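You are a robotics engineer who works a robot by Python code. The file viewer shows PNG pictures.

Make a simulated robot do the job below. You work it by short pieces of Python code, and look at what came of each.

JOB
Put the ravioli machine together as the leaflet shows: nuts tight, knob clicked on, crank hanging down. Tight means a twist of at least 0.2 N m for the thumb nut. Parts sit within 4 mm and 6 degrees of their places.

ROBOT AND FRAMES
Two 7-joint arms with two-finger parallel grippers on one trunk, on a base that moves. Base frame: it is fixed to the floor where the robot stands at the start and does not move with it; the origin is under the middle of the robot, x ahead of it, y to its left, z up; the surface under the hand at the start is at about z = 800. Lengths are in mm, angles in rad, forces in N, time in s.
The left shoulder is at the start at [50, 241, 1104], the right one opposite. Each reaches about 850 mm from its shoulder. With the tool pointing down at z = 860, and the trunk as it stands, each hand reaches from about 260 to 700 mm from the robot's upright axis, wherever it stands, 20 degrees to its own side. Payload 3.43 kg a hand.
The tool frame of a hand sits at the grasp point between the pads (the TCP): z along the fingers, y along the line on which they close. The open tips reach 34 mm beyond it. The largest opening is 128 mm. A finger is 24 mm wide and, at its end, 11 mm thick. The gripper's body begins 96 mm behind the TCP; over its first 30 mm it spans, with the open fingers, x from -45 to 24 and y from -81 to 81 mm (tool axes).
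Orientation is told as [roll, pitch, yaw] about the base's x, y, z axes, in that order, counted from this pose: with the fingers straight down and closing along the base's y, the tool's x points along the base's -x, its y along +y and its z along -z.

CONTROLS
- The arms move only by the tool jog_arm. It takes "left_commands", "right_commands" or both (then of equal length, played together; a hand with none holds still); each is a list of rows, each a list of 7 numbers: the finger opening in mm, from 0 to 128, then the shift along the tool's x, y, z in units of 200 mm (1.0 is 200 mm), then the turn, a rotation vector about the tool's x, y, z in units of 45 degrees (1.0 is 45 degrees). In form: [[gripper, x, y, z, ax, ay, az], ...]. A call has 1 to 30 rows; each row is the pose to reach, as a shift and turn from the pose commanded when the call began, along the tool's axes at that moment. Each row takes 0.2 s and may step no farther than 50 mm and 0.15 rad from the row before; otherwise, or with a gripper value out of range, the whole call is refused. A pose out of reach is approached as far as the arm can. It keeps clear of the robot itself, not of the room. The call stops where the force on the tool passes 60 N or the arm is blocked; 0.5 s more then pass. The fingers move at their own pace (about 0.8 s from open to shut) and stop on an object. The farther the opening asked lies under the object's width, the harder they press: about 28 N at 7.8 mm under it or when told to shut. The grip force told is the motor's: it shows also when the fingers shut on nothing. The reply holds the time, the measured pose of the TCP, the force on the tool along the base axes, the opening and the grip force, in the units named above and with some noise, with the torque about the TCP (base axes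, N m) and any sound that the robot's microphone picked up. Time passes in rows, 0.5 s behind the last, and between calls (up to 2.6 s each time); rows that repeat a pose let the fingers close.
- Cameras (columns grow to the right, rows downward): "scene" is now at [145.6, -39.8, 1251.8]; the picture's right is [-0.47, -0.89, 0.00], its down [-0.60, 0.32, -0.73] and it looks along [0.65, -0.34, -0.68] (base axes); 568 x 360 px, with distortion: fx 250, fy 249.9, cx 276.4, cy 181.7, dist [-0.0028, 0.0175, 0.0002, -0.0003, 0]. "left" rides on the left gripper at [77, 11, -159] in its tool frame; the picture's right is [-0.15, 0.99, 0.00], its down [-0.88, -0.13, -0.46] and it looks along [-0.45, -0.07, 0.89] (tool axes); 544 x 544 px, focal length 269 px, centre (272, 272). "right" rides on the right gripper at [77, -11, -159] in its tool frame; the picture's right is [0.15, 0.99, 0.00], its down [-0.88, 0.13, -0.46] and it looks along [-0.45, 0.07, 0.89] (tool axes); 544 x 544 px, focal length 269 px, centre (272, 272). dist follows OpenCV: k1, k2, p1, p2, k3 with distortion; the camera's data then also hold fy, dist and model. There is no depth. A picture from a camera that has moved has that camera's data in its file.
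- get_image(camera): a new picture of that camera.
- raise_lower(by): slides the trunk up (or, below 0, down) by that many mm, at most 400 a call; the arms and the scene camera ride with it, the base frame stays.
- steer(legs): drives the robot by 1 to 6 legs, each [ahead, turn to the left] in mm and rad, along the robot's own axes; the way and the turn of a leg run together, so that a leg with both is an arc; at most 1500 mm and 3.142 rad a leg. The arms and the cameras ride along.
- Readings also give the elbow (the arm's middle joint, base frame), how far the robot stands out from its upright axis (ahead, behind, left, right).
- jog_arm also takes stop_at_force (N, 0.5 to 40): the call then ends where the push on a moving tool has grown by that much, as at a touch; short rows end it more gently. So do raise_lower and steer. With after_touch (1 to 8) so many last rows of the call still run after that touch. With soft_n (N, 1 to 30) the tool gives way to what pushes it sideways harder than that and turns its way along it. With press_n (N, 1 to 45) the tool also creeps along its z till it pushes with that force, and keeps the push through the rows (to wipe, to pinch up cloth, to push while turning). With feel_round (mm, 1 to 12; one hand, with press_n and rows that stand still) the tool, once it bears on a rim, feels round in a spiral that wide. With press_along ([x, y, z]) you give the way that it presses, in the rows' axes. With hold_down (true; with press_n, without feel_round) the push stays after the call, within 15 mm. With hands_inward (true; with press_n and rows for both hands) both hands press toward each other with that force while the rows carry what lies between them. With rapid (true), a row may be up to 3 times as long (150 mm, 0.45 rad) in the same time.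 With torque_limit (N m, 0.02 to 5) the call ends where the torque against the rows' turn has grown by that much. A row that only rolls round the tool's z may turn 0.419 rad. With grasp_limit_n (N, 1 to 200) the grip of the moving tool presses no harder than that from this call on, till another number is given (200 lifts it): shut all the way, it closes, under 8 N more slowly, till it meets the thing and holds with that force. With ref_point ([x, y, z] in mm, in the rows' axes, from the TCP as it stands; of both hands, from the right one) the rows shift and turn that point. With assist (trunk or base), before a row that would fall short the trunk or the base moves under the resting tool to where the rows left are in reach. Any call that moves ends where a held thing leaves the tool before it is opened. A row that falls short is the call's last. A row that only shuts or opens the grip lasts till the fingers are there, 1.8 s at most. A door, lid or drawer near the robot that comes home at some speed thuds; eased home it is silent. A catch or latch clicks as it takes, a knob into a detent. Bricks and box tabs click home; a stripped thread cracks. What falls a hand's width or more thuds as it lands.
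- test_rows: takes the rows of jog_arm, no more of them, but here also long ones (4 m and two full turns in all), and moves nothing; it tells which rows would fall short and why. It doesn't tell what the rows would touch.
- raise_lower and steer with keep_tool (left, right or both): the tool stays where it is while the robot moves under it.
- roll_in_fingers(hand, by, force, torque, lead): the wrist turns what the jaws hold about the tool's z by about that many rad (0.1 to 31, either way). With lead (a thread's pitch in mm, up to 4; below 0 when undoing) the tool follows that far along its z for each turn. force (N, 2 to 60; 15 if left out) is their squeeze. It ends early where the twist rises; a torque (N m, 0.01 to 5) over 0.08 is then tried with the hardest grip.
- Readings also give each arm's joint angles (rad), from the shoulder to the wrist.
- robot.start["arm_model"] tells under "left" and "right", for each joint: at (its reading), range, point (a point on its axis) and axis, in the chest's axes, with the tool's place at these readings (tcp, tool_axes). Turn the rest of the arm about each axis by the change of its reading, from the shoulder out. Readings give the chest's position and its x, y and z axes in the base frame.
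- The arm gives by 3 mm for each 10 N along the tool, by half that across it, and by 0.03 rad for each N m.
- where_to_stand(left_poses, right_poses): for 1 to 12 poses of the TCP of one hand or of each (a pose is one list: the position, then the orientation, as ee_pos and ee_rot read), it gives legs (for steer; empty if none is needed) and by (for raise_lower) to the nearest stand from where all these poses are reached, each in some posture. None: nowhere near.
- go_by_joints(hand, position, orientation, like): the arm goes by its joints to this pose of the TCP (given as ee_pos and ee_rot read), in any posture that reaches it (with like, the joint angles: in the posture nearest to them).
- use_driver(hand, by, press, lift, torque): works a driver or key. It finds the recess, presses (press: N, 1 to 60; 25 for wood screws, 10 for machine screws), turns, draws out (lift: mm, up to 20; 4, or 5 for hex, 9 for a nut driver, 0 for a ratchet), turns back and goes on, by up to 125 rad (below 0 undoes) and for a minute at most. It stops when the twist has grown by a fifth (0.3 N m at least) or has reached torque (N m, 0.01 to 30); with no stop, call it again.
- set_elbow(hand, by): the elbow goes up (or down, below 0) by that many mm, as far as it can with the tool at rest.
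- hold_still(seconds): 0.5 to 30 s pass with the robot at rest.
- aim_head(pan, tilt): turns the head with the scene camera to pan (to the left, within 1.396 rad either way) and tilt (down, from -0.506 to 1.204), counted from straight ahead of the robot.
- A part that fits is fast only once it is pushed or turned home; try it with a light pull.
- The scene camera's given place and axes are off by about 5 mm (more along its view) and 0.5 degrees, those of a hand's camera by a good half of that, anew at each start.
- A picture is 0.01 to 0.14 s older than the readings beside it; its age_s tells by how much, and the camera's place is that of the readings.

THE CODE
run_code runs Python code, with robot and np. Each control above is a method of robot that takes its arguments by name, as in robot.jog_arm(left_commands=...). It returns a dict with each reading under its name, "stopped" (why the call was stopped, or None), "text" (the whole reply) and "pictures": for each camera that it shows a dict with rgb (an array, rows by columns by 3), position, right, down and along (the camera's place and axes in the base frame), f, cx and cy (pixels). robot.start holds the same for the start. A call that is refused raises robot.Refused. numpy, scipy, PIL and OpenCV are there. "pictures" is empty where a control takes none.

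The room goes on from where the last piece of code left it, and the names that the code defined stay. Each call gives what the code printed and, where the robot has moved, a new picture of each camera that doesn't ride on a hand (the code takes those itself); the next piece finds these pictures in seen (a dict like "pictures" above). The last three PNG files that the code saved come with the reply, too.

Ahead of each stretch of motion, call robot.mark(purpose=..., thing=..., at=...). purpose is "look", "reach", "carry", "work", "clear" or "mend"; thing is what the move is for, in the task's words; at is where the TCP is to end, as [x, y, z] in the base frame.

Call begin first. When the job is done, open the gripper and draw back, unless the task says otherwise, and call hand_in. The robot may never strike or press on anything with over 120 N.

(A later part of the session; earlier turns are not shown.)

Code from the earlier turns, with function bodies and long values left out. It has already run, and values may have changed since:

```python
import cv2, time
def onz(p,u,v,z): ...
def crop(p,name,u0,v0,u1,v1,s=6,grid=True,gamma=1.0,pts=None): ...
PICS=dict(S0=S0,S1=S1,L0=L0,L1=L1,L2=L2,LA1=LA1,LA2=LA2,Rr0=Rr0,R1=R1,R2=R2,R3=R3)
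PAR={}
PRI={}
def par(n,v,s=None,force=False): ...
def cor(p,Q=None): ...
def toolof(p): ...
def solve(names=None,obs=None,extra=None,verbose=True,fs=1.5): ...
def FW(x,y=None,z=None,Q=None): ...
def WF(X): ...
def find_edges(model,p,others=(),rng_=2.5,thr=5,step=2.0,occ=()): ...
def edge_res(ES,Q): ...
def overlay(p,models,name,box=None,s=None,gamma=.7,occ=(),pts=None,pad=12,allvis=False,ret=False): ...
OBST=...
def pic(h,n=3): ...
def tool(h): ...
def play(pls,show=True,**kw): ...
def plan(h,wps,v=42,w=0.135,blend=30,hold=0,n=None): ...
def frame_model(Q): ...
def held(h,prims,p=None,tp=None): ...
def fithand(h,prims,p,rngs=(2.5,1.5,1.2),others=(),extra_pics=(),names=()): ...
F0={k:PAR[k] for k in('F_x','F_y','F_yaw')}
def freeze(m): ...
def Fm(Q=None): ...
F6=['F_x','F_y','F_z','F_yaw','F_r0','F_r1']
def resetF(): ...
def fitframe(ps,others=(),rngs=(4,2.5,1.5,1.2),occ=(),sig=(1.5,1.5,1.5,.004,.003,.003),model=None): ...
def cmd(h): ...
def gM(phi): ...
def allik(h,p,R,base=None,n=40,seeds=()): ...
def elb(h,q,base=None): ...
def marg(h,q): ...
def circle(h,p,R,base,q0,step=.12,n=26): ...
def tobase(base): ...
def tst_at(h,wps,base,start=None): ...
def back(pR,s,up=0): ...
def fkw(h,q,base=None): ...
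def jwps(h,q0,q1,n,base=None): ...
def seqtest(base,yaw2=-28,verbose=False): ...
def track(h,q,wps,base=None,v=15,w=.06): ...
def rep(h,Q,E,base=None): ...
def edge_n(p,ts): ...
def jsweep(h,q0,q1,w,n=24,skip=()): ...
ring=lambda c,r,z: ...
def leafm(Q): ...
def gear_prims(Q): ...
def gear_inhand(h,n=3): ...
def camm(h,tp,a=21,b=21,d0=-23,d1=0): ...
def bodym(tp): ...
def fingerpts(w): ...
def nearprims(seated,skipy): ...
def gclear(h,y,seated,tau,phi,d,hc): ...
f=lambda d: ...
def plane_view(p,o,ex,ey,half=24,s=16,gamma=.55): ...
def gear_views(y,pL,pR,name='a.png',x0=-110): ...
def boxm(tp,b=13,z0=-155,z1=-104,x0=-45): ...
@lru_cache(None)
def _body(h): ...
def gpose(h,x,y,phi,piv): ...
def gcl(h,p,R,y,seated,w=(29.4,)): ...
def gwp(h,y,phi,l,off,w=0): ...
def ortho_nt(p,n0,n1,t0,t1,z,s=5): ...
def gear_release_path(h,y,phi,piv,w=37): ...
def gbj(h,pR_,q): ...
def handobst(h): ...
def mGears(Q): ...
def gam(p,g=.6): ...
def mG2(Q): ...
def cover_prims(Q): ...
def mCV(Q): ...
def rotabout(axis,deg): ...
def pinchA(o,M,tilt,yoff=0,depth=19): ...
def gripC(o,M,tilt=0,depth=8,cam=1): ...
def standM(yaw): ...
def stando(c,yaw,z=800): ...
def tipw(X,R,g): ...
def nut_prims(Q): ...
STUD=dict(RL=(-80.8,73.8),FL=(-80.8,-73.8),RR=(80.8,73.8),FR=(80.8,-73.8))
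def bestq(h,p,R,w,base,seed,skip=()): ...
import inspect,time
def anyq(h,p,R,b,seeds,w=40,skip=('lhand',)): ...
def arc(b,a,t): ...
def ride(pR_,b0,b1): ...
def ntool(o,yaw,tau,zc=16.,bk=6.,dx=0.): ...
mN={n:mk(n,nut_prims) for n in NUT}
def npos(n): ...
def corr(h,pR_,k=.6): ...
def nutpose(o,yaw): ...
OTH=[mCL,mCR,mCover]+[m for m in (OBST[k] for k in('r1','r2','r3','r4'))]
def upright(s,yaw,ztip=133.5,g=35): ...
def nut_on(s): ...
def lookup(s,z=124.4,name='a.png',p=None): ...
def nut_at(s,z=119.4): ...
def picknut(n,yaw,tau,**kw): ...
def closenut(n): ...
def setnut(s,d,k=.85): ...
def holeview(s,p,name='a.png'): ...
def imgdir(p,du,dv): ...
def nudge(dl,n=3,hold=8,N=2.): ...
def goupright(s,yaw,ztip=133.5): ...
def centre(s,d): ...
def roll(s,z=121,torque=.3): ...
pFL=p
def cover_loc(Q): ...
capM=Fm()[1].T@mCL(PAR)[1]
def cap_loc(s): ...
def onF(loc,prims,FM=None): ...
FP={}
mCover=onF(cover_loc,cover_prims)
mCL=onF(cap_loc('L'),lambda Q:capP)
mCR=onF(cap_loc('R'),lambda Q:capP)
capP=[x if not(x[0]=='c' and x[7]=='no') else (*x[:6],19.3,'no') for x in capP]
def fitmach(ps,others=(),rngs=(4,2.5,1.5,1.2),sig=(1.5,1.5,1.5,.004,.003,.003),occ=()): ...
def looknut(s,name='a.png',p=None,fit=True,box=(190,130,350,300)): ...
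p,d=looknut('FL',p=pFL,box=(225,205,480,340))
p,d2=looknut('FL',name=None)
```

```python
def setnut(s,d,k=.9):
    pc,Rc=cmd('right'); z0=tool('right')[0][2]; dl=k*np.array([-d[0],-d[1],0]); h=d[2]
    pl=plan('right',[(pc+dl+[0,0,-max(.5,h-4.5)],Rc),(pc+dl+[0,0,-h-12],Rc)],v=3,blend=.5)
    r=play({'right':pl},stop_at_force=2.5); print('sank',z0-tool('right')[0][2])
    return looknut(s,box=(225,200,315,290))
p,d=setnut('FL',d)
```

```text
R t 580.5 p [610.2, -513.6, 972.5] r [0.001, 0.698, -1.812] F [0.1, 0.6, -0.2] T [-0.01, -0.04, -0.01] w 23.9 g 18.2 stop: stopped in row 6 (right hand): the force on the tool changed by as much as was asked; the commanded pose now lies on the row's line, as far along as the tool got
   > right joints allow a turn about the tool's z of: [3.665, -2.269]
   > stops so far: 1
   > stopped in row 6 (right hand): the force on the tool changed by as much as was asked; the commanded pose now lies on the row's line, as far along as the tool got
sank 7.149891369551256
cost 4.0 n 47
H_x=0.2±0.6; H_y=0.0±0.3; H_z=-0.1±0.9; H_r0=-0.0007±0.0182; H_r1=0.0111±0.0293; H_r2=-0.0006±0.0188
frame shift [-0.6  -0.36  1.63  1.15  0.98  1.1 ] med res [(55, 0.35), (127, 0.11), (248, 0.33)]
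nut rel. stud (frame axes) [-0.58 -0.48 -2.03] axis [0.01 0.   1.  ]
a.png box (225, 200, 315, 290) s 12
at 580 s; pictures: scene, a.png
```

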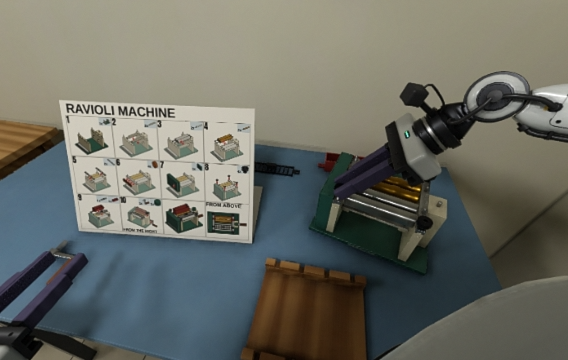

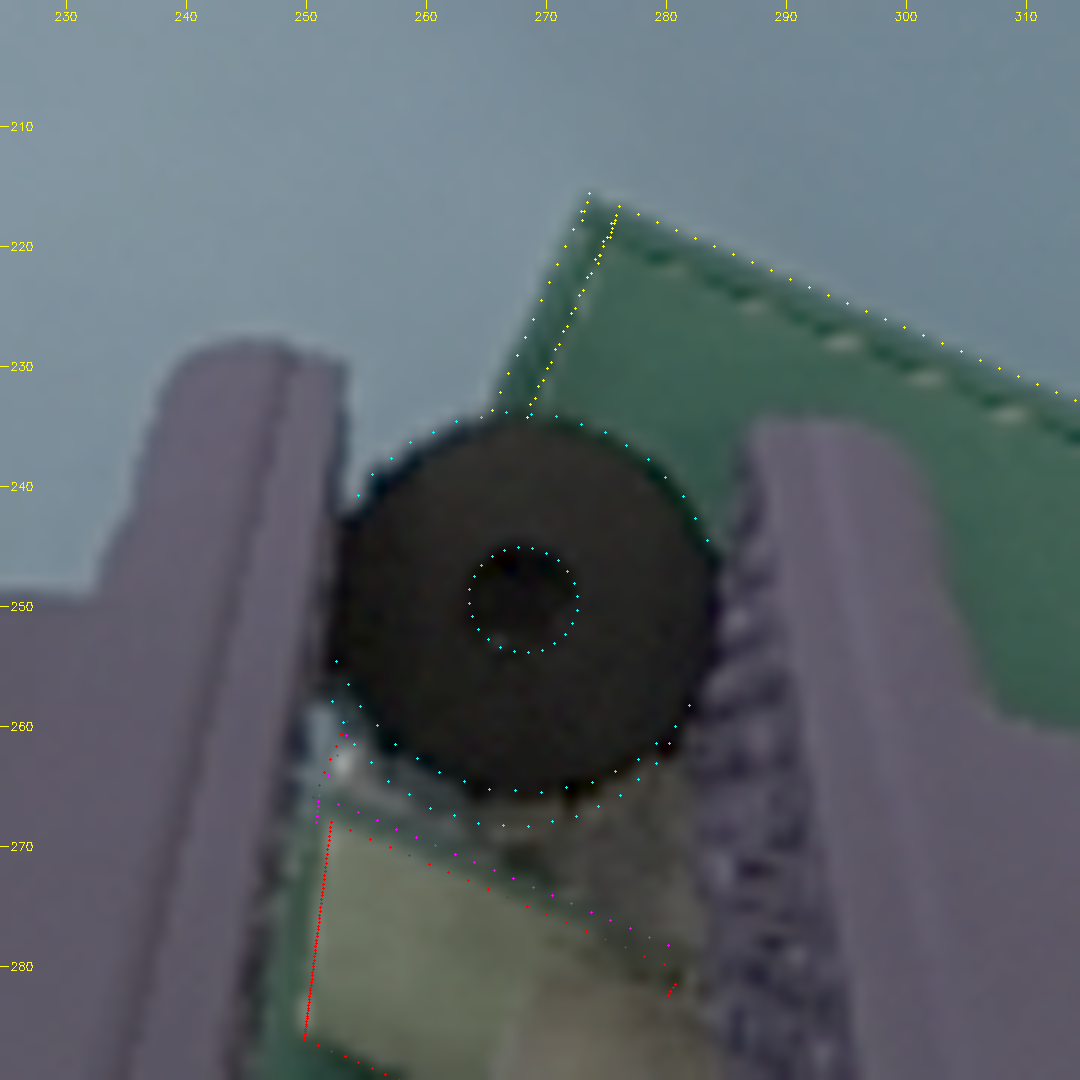

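```python
nudge(Fm()[1]@np.array([1.0,0,0]),hold=8,N=2.2)
p,d=looknut('FL',box=(225,200,315,290))
```

```text
R t 582.9 p [609.6, -513.1, 969.0] r [0.006, 0.702, -1.813] F [1.5, 2.2, 0.4] T [0.15, -0.02, -0.01] w 23.9 g 17.5 stop: None
   > right joints allow a turn about the tool's z of: [3.665, -2.269]
   > stops so far: 1
sank 3.57514558352716
cost 5.1 n 50
H_x=0.4±0.6; H_y=0.1±0.3; H_z=-0.2±0.9; H_r0=0.0019±0.0182; H_r1=0.0293±0.0279; H_r2=0.0016±0.0188
frame shift [-0.84 -0.05  1.69  1.64  1.15  1.11] med res [(58, 0.34), (131, 0.14), (260, 0.37)]
nut rel. stud (frame axes) [-0.68 -0.32 -5.29] axis [0.03 0.01 1.  ]
a.png box (225, 200, 315, 290) s 12
at 583 s; pictures: scene, a.png
```

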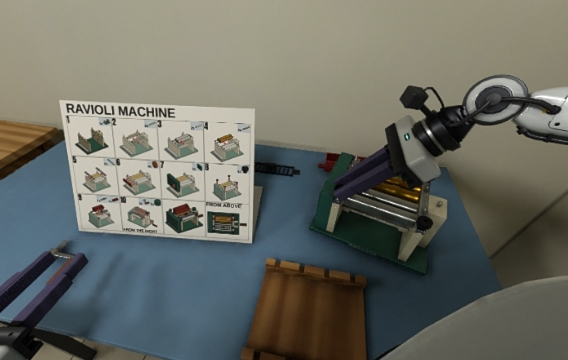

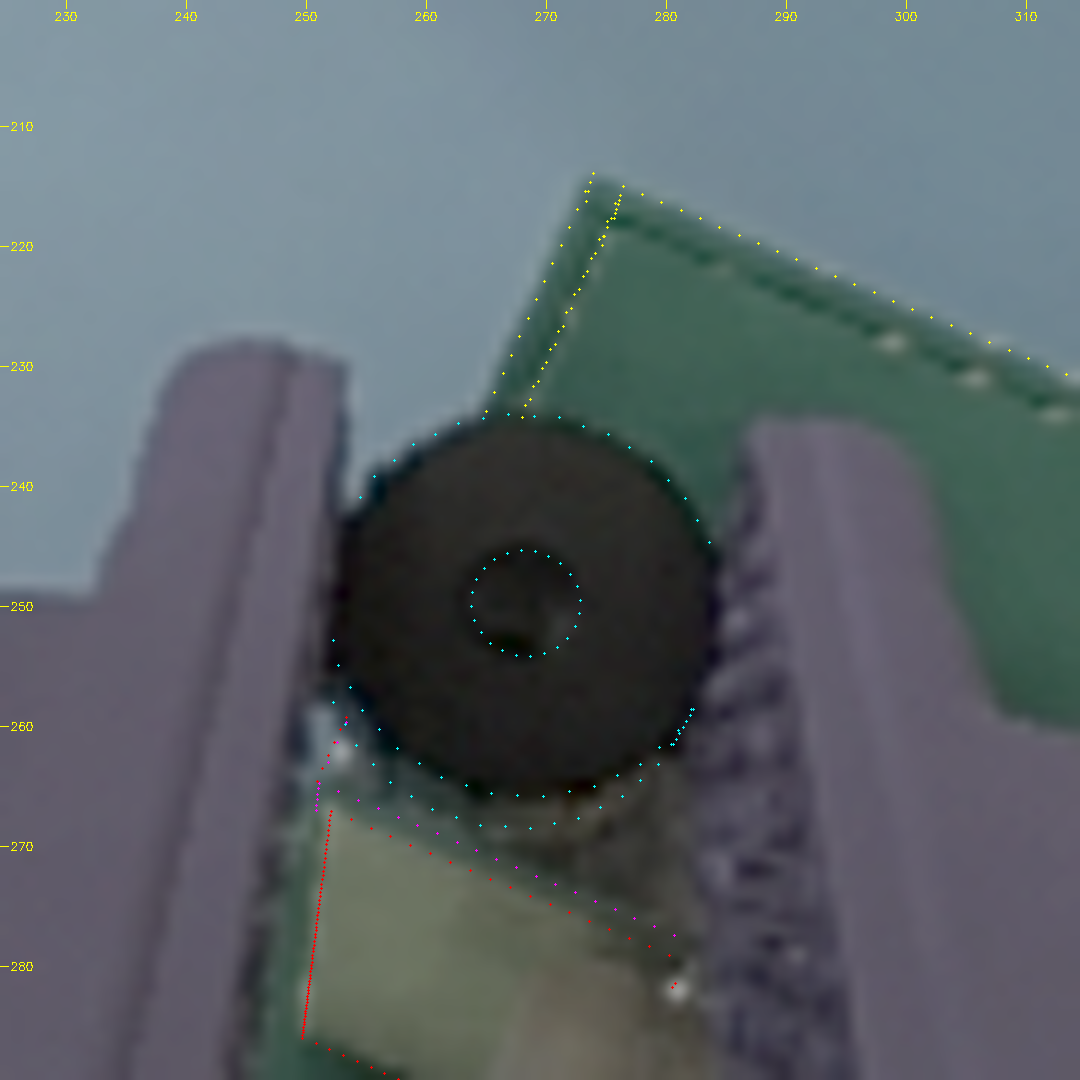

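```python
pc,Rc=cmd('right'); z0=tool('right')[0][2]; X=Fm()[1][:,0]
r=play({'right':plan('right',[(pc-.6*X-[0,0,7],Rc)],v=2.5)},stop_at_force=2.5); print('sank',z0-tool('right')[0][2])
p,d=looknut('FL',name=None)
```

```text
R t 584.4 p [609.5, -511.7, 962.6] r [0.003, 0.702, -1.812] F [0.3, 3.6, 0.4] T [0.01, 0.01, -0.01] w 24.0 g 17.7 stop: stopped in row 5 (right hand): the force on the tool changed by as much as was asked; the commanded pose now lies on the row's line, as far along as the tool got
   > right joints allow a turn about the tool's z of: [5.236, -2.269]
   > stops so far: 1
   > stopped in row 5 (right hand): the force on the tool changed by as much as was asked; the commanded pose now lies on the row's line, as far along as the tool got
sank 5.923772239709592
cost 4.4 n 50
H_x=0.4±0.6; H_y=0.1±0.3; H_z=-0.2±0.9; H_r0=0.0006±0.0182; H_r1=0.0165±0.0284; H_r2=0.0006±0.0188
frame shift [-2.61 -1.01  2.38  1.47  2.41  0.9 ] med res [(47, 0.33), (124, 0.18), (233, 0.38)]
nut rel. stud (frame axes) [ -1.56   2.01 -11.86] axis [0.02 0.01 1.  ]
at 584 s; pictures: scene
```

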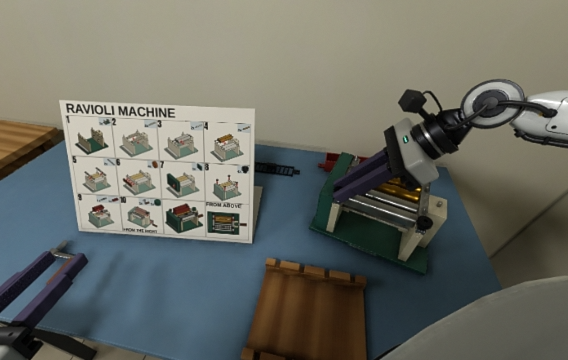

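```python
m=held('right',nut_prims,p); overlay(p,[frame_model,m,*OTH[:3]],'a.png',box=(225,195,480,340),gamma=.55); crop(p,'b.png',230,205,320,295,12,gamma=.55)
S=pic('scene'); resetF(); overlay(S,[frame_model,mCover,mCL,mCR],'c.png',box=(300,140,460,285),gamma=.6); print(p['age_s'] if 'age_s' in p else p.keys())
```

```text
a.png box (225, 195, 480, 340) s 5
c.png box (300, 140, 460, 285) s 8
0.021
at 584 s; pictures: a.png, b.png, c.png
```

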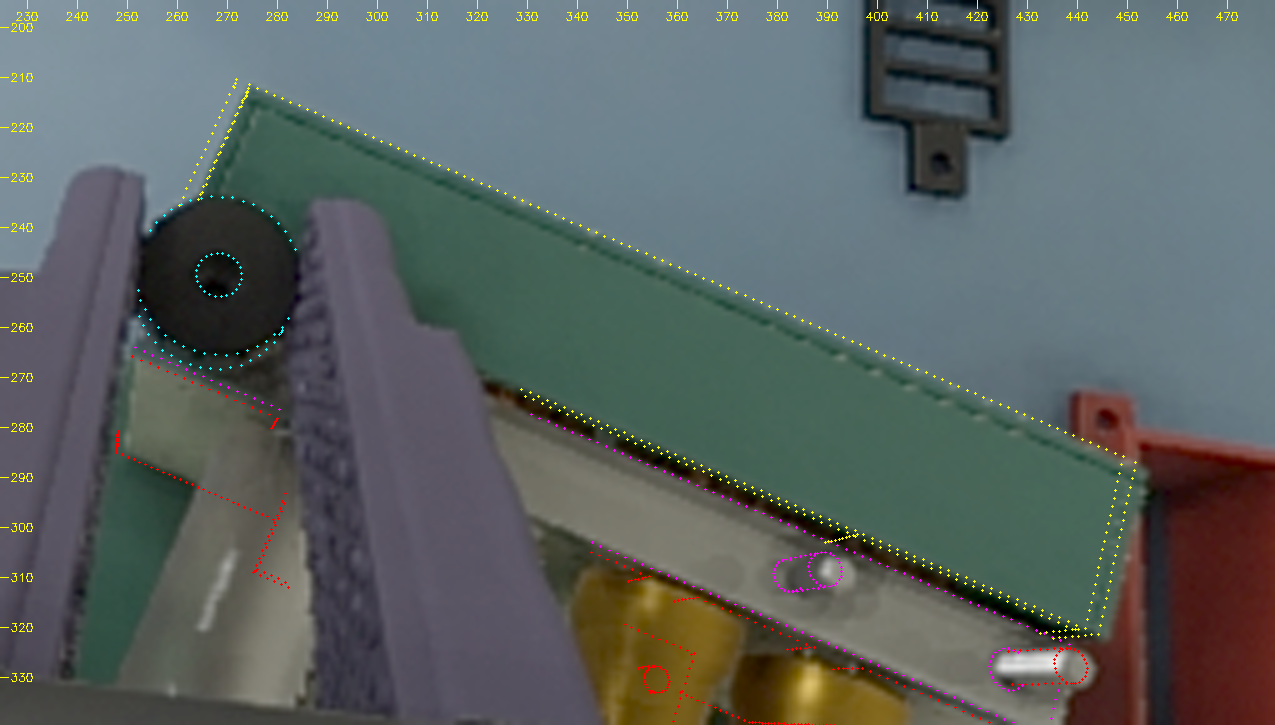

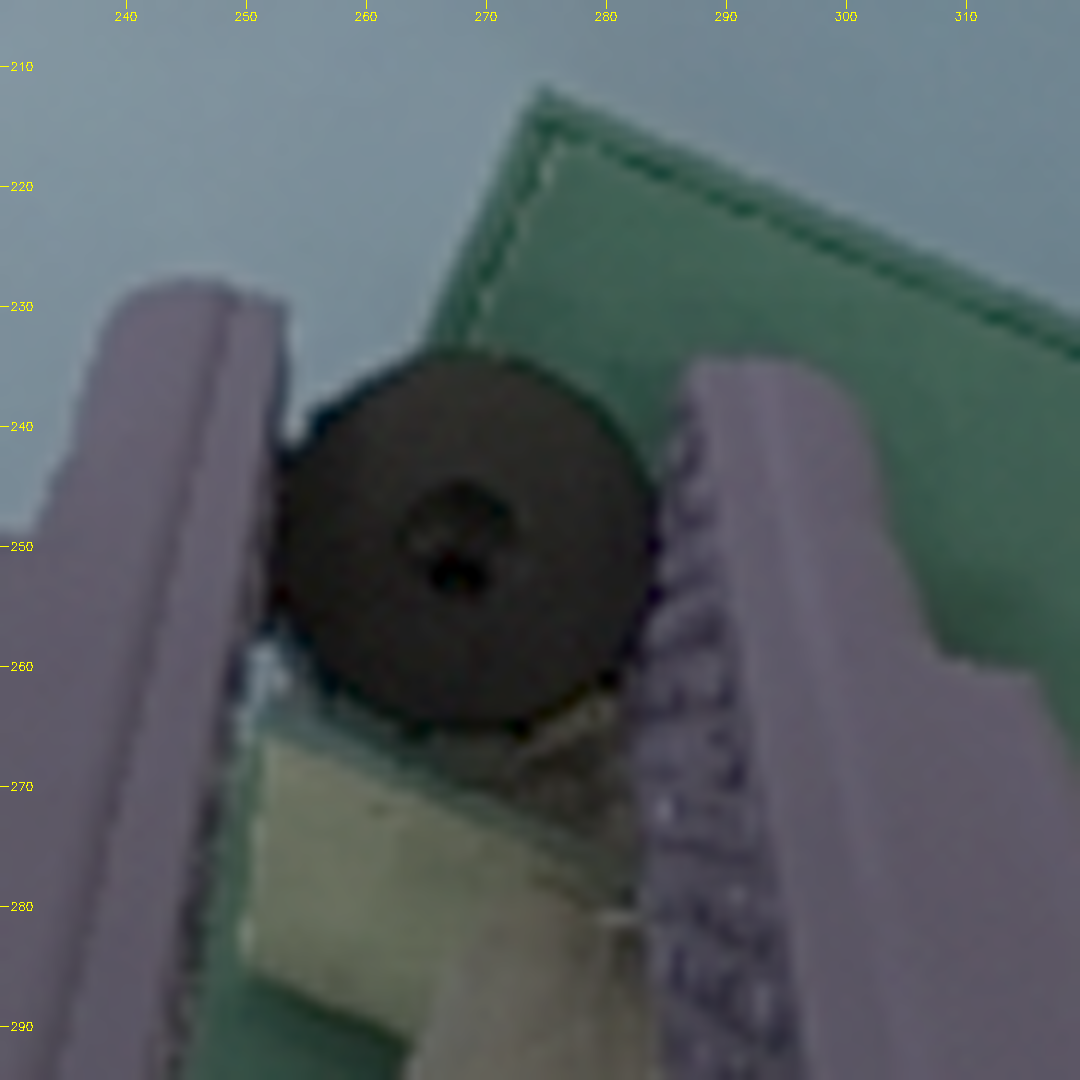

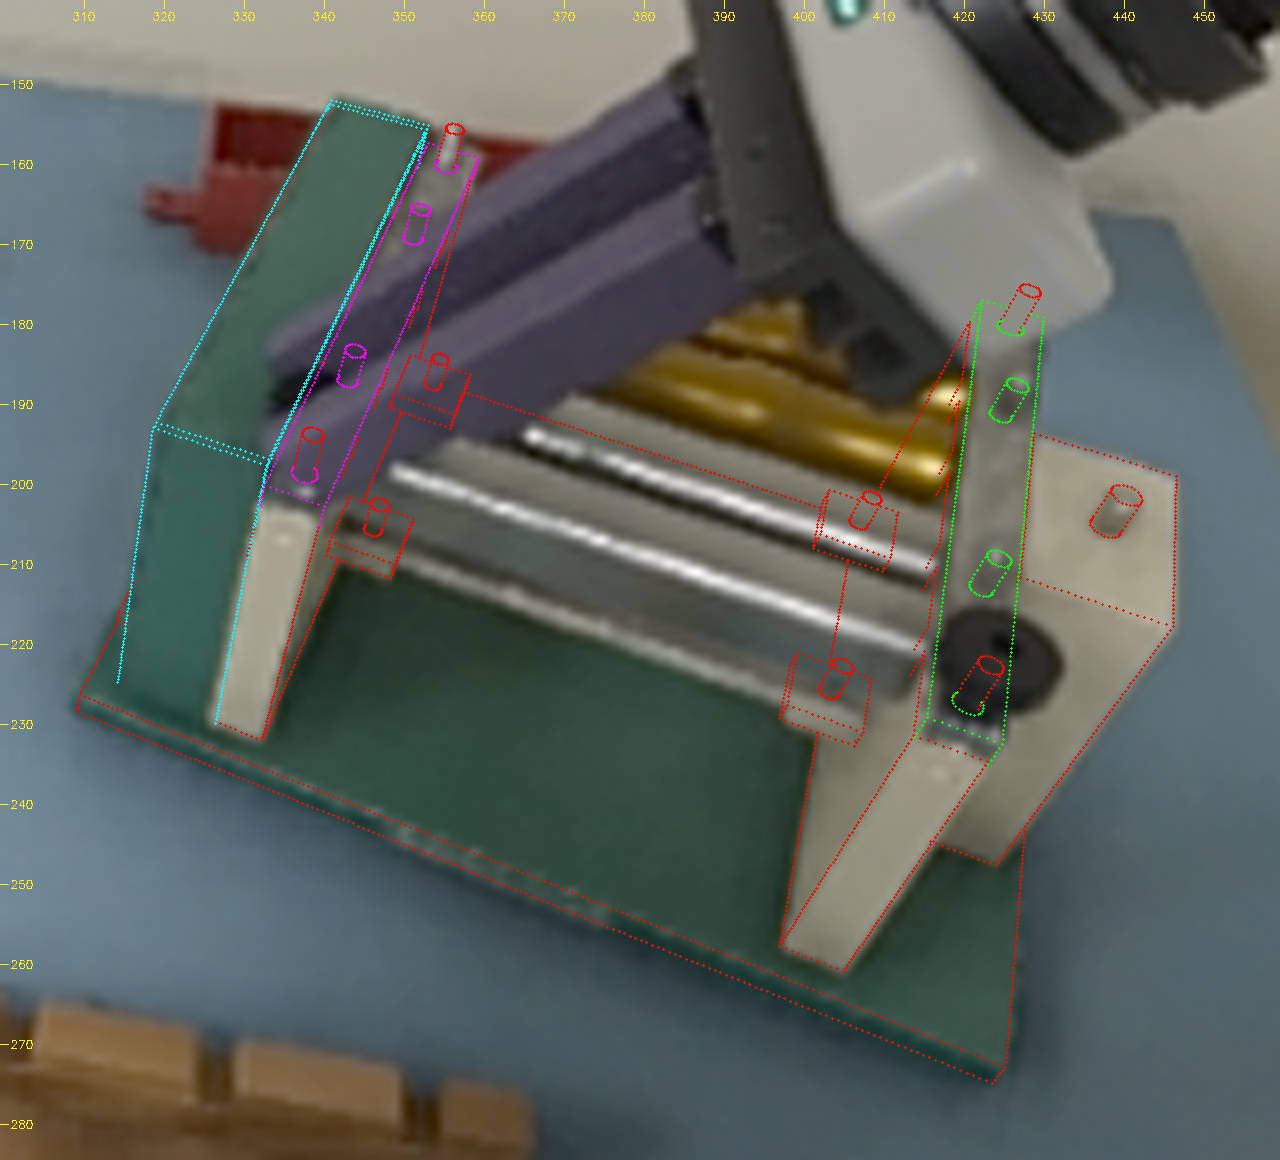

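```python
def lookup(s,z=124.6,name='a.png',p=None):
    p=p or pic('right'); resetF(); par('nz',z,.8,True);par('nx',0,1.5,True);par('ny',0,1.5,True); m=nut_on(s)
    fitmach([p],[m],rngs=(2.5,1.5,1.2)); pg=gam(p)
    for rg in(3,1.5):
        ES=[find_edges(m,pg,OTH,rng_=rg)]; solve(['nx','ny','nz'],obs=[],extra=lambda Q:edge_res(ES,Q),fs=.8,verbose=rg<2)
    tp,tR=toolof(p); c=FW(STUD[s][0]+PAR['nx'],STUD[s][1]+PAR['ny'],PAR['nz']+15.6); print('disc centre in tool',tR.T@(c-tp),'tip height',WF(tp+34*tR[:,2])[2].round(1))
    if name: overlay(p,[frame_model,m,*OTH[:3]],name,box=(215,195,325,305),gamma=.55,s=9)
    return p,tR@((tR.T@(c-tp))*[1,1,0])
p,d=goupright('FL',76,134.5)
d=centre('FL',d)
```

```text
{'frame': 14.0, 'r2': 23.2, 'r1': 13.1, 'capL': 7.5, 'gears': 10.2, 'cover': 5.9} every row is in reach 9
R t 587.1 p [615.7, -498.1, 968.8] r [-0.003, -0.003, -1.815] F [-0.4, -0.3, 0.3] T [-0.01, 0.0, 0.0] w 34.8 g 0.1 stop: None
   > right joints allow a turn about the tool's z of: [2.967, -2.793]
   > stops so far: 1
   err [ 0.59 -0.73  0.59] [-0.83  3.44 -1.44]
frame shift [ 0.45 -0.92  1.2   5.97  5.73  5.85] med res [(307, 0.33), (62, 0.21), (286, 0.36)]
cost 5.4 n 57
nx=-1.1±0.3; ny=-0.5±0.2; nz=124.8±0.7
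disc centre in tool [ 0.6  -1.1  27.48] tip height 133.8
a.png box (215, 195, 325, 305) s 9
[-0.92  0.85  0.  ]
R t 587.7 p [614.8, -496.2, 969.1] r [-0.003, -0.001, -1.815] F [-0.7, -1.0, 0.7] T [-0.01, -0.01, -0.01] w 34.8 g 0.0 stop: None
   > right joints allow a turn about the tool's z of: [2.967, -2.793]
   > stops so far: 1
   err [-0.3  -0.65  0.11] [-2.44  2.2  -2.93]
frame shift [ 0.14 -1.09  0.94  5.08  6.04  4.22] med res [(311, 0.33), (62, 0.27), (298, 0.32)]
cost 6.3 n 52
nx=-1.3±0.3; ny=-0.8±0.2; nz=124.7±0.7
disc centre in tool [ 0.36  0.28 27.49] tip height 133.8
[ 0.36  0.28 -0.  ]
at 588 s; pictures: scene, a.png
```

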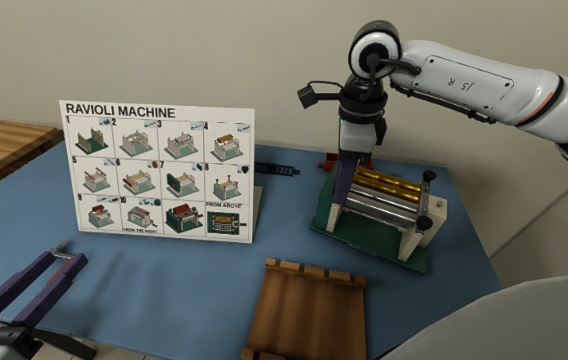

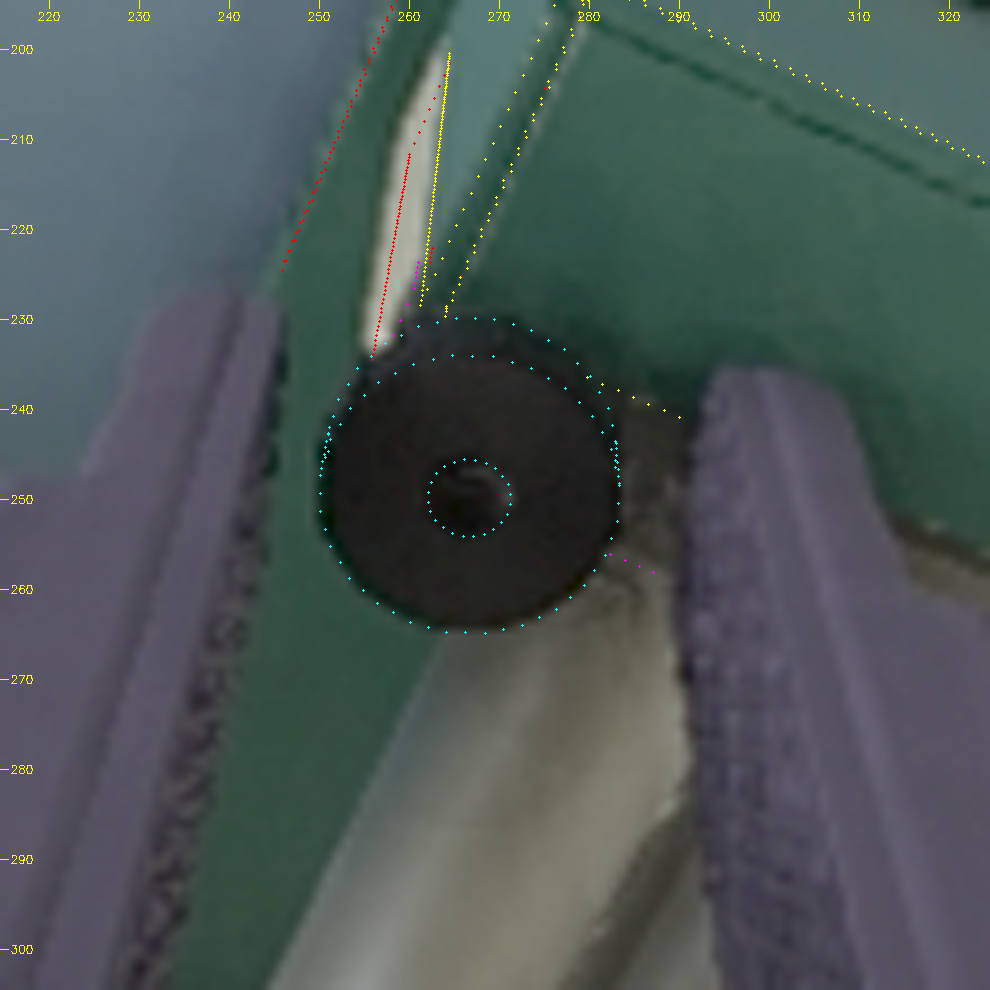

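```python
r,(p,d)=roll('FL',121.6)
```

```text
R t 646.5 p [614.5, -497.0, 965.2] r [-0.009, -0.002, 1.828] F [-0.4, -0.4, 0.4] T [0.04, 0.01, 0.0] w 38.2 g 0.1 stop: None
   > stops so far: 1
   > fingers rolled: 18.326
   > strokes: 7
[1.023, 1.098, -0.749, 1.995, -1.674, 1.953, 2.525] [496.1, -751.6, 1089.9]
frame shift [-0.71  1.    0.81  0.34 -3.64  0.05] med res [(85, 0.43), (236, 0.27), (99, 0.08), (356, 0.5)]
cost 6.3 n 64
nx=0.1±0.2; ny=-0.0±0.3; nz=121.7±0.7
disc centre in tool [-0.32  0.17 27.73] tip height 131.0
a.png box (215, 195, 325, 305) s 9
at 647 s; pictures: scene, a.png
```

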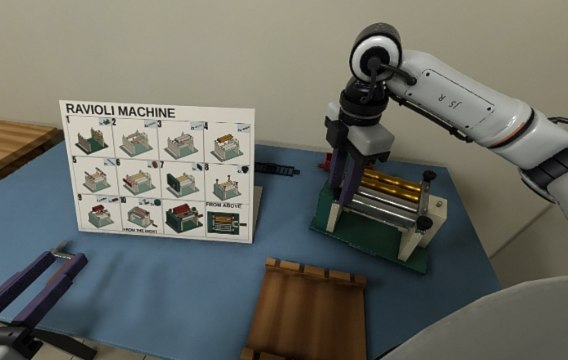

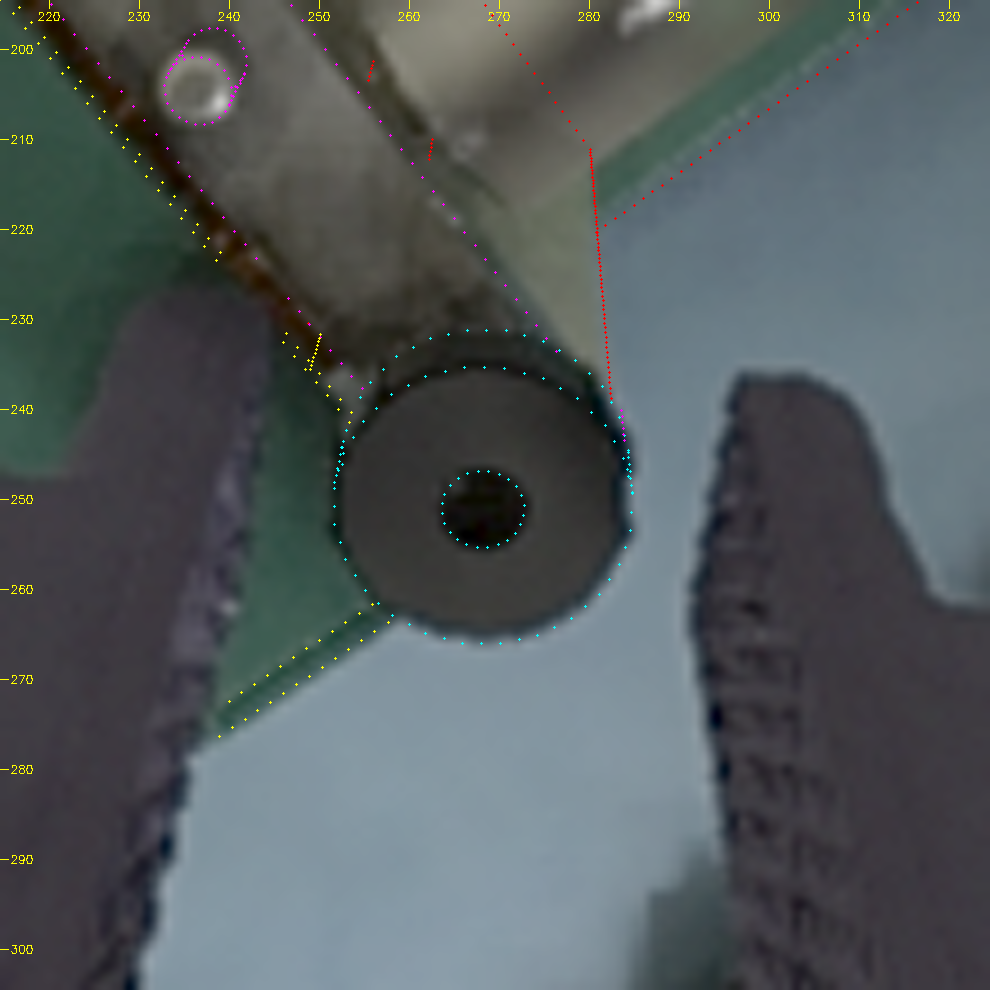

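```python
r,(p,d)=roll('FL',119.4)
```

```text
R t 702.6 p [613.9, -495.9, 965.2] r [-0.006, 0.014, 2.475] F [0.9, 0.1, -0.7] T [-0.01, -0.01, 0.04] w 37.8 g 0.1 stop: the twist at the wrist rose to the torque asked for
   > stops so far: 1
   > fingers rolled: 11.868
   > strokes: 6
   > stopped: the twist at the wrist rose to the torque asked for
[0.995, 1.079, -0.716, 2.0, -1.698, 1.976, 1.88] [496.4, -747.0, 1082.7]
frame shift [-0.06 -0.48  0.26  0.45 -1.73 -4.47] med res [(301, 0.49), (201, 0.43), (185, 0.17), (285, 0.33)]
cost 6.1 n 62
nx=-0.4±0.1; ny=-0.8±0.3; nz=119.7±0.7
disc centre in tool [-0.96  0.24 29.01] tip height 130.3
a.png box (215, 195, 325, 305) s 9
at 703 s; pictures: scene, a.png
```

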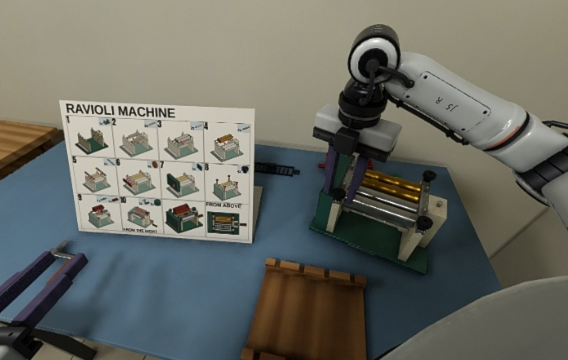

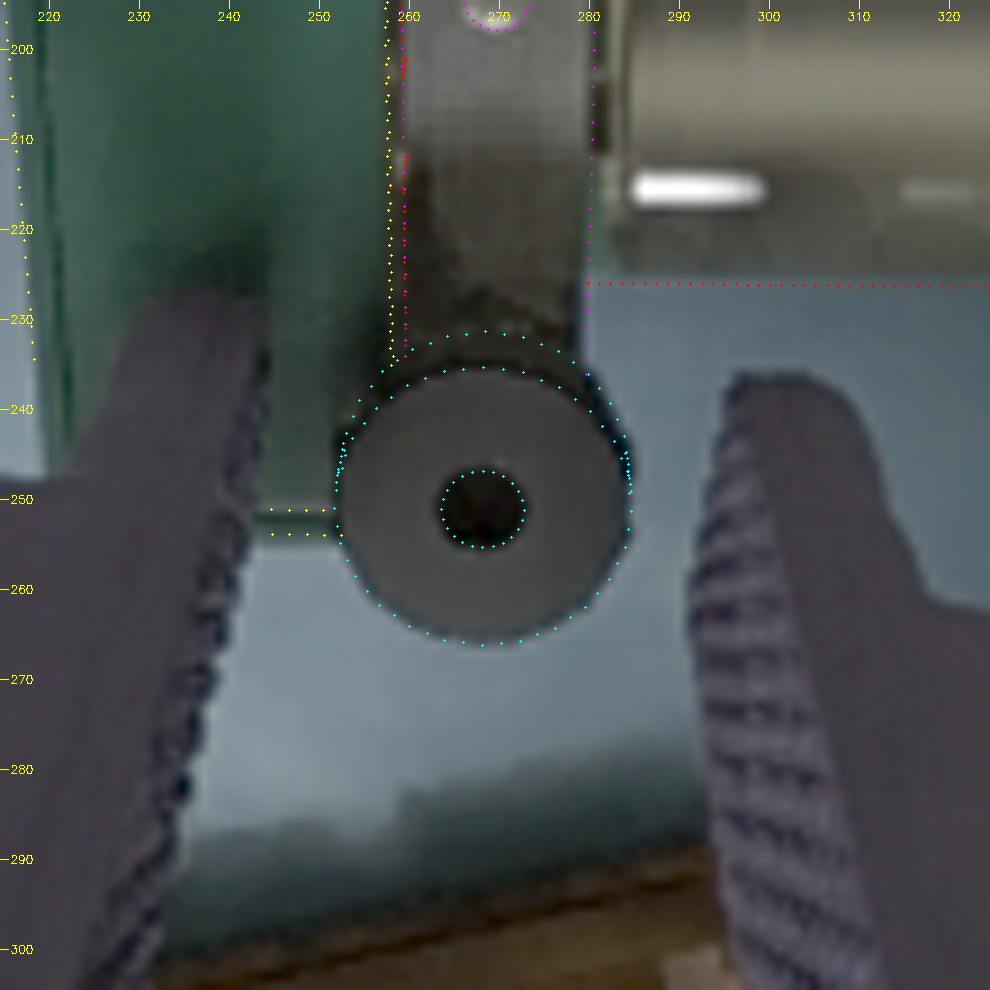

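```python
resetF(); OBST['nFL']=nut_at('FL'); OTH.append(OBST['nFL'])
print(OBST['leaflet'](PAR),OBST['lstand'](PAR))
S=pic('scene'); overlay(S,[OBST['leaflet'],OBST['lstand']],'a.png',box=(40,80,330,260),allvis=True)
overlay(PICS['R161'],[OBST['leaflet'],OBST['lstand'],mN['n4']],'b.png',box=(0,0,544,330),allvis=True,s=2)
overlay(PICS['R150'],[OBST['leaflet'],OBST['lstand'],mN['n4']],'c.png',box=(0,0,544,330),allvis=True,s=2)
```

```text
(array([643.29, 106.68, 805.32]), array([[-0.13,  0.5 , -0.86],
       [-0.99, -0.07,  0.12],
       [ 0.  ,  0.87,  0.5 ]]), [('b', 0, 421, 0, 301, -5, 1)]) (array([643.29, 106.68, 805.32]), array([[-0.13,  0.99,  0.  ],
       [-0.99, -0.13,  0.  ],
       [ 0.  ,  0.  ,  1.  ]]), [('b', 0, 421, 0, 192, -3, 3), ('b', 80, 340, 120, 185, 0, 170)])
a.png box (40, 80, 330, 260) s 4
b.png box (0, 0, 544, 330) s 2
c.png box (0, 0, 544, 330) s 2
at 703 s; pictures: a.png, b.png, c.png
```

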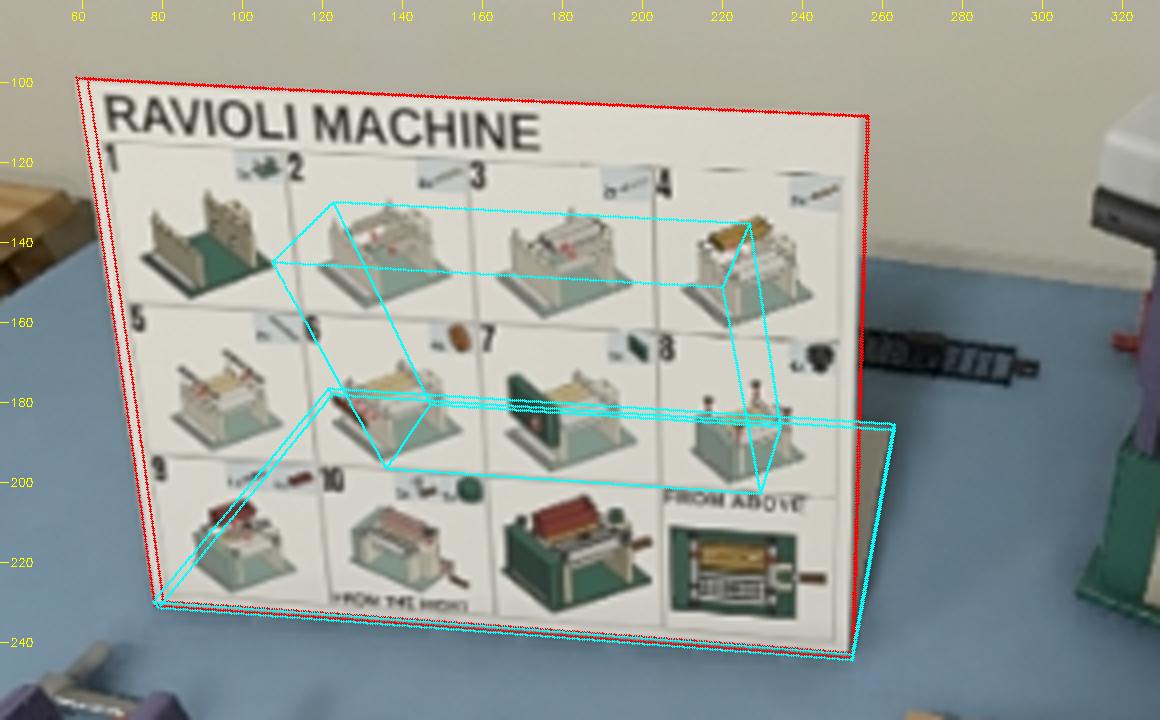

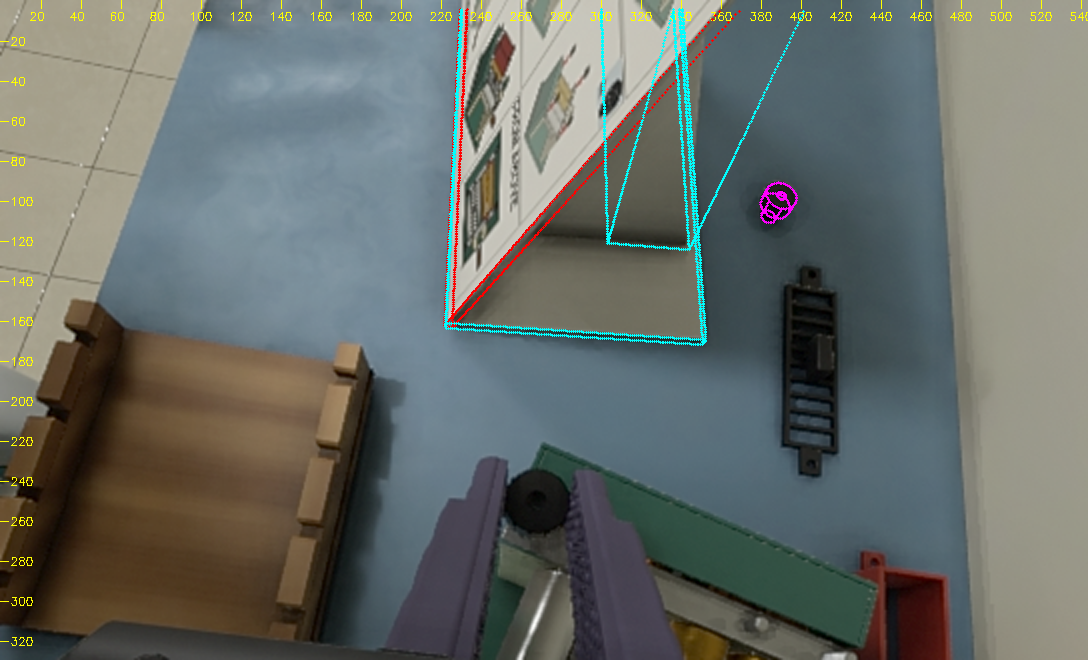

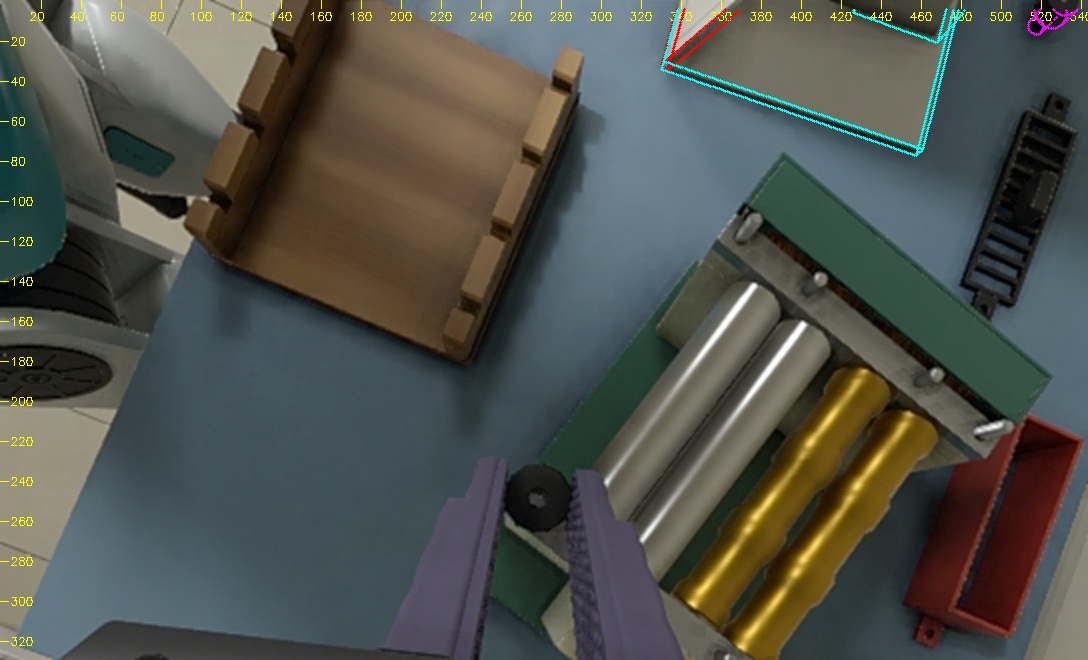

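```python
crop(PICS['R161'],'a.png',240,0,420,180,7,gamma=.7)
crop(PICS['R130'],'b.png',100,0,260,190,6,gamma=.6)
crop(PICS['R140'],'c.png',50,0,230,60,7,gamma=.6)
o,M,_=OBST['lstand'](PAR)
pp=cor(PICS['R161'])
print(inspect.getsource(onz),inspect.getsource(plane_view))
```

```text
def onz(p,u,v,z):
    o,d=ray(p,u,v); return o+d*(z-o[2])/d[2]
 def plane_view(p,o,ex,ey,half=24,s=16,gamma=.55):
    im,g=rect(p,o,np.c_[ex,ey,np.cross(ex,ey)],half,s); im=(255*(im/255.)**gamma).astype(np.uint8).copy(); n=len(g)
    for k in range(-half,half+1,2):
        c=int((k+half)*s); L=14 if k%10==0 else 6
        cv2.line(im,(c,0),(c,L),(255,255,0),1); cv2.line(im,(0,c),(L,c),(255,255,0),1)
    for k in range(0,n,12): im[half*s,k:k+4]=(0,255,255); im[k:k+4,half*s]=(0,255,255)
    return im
at 703 s; pictures: a.png, b.png, c.png
```

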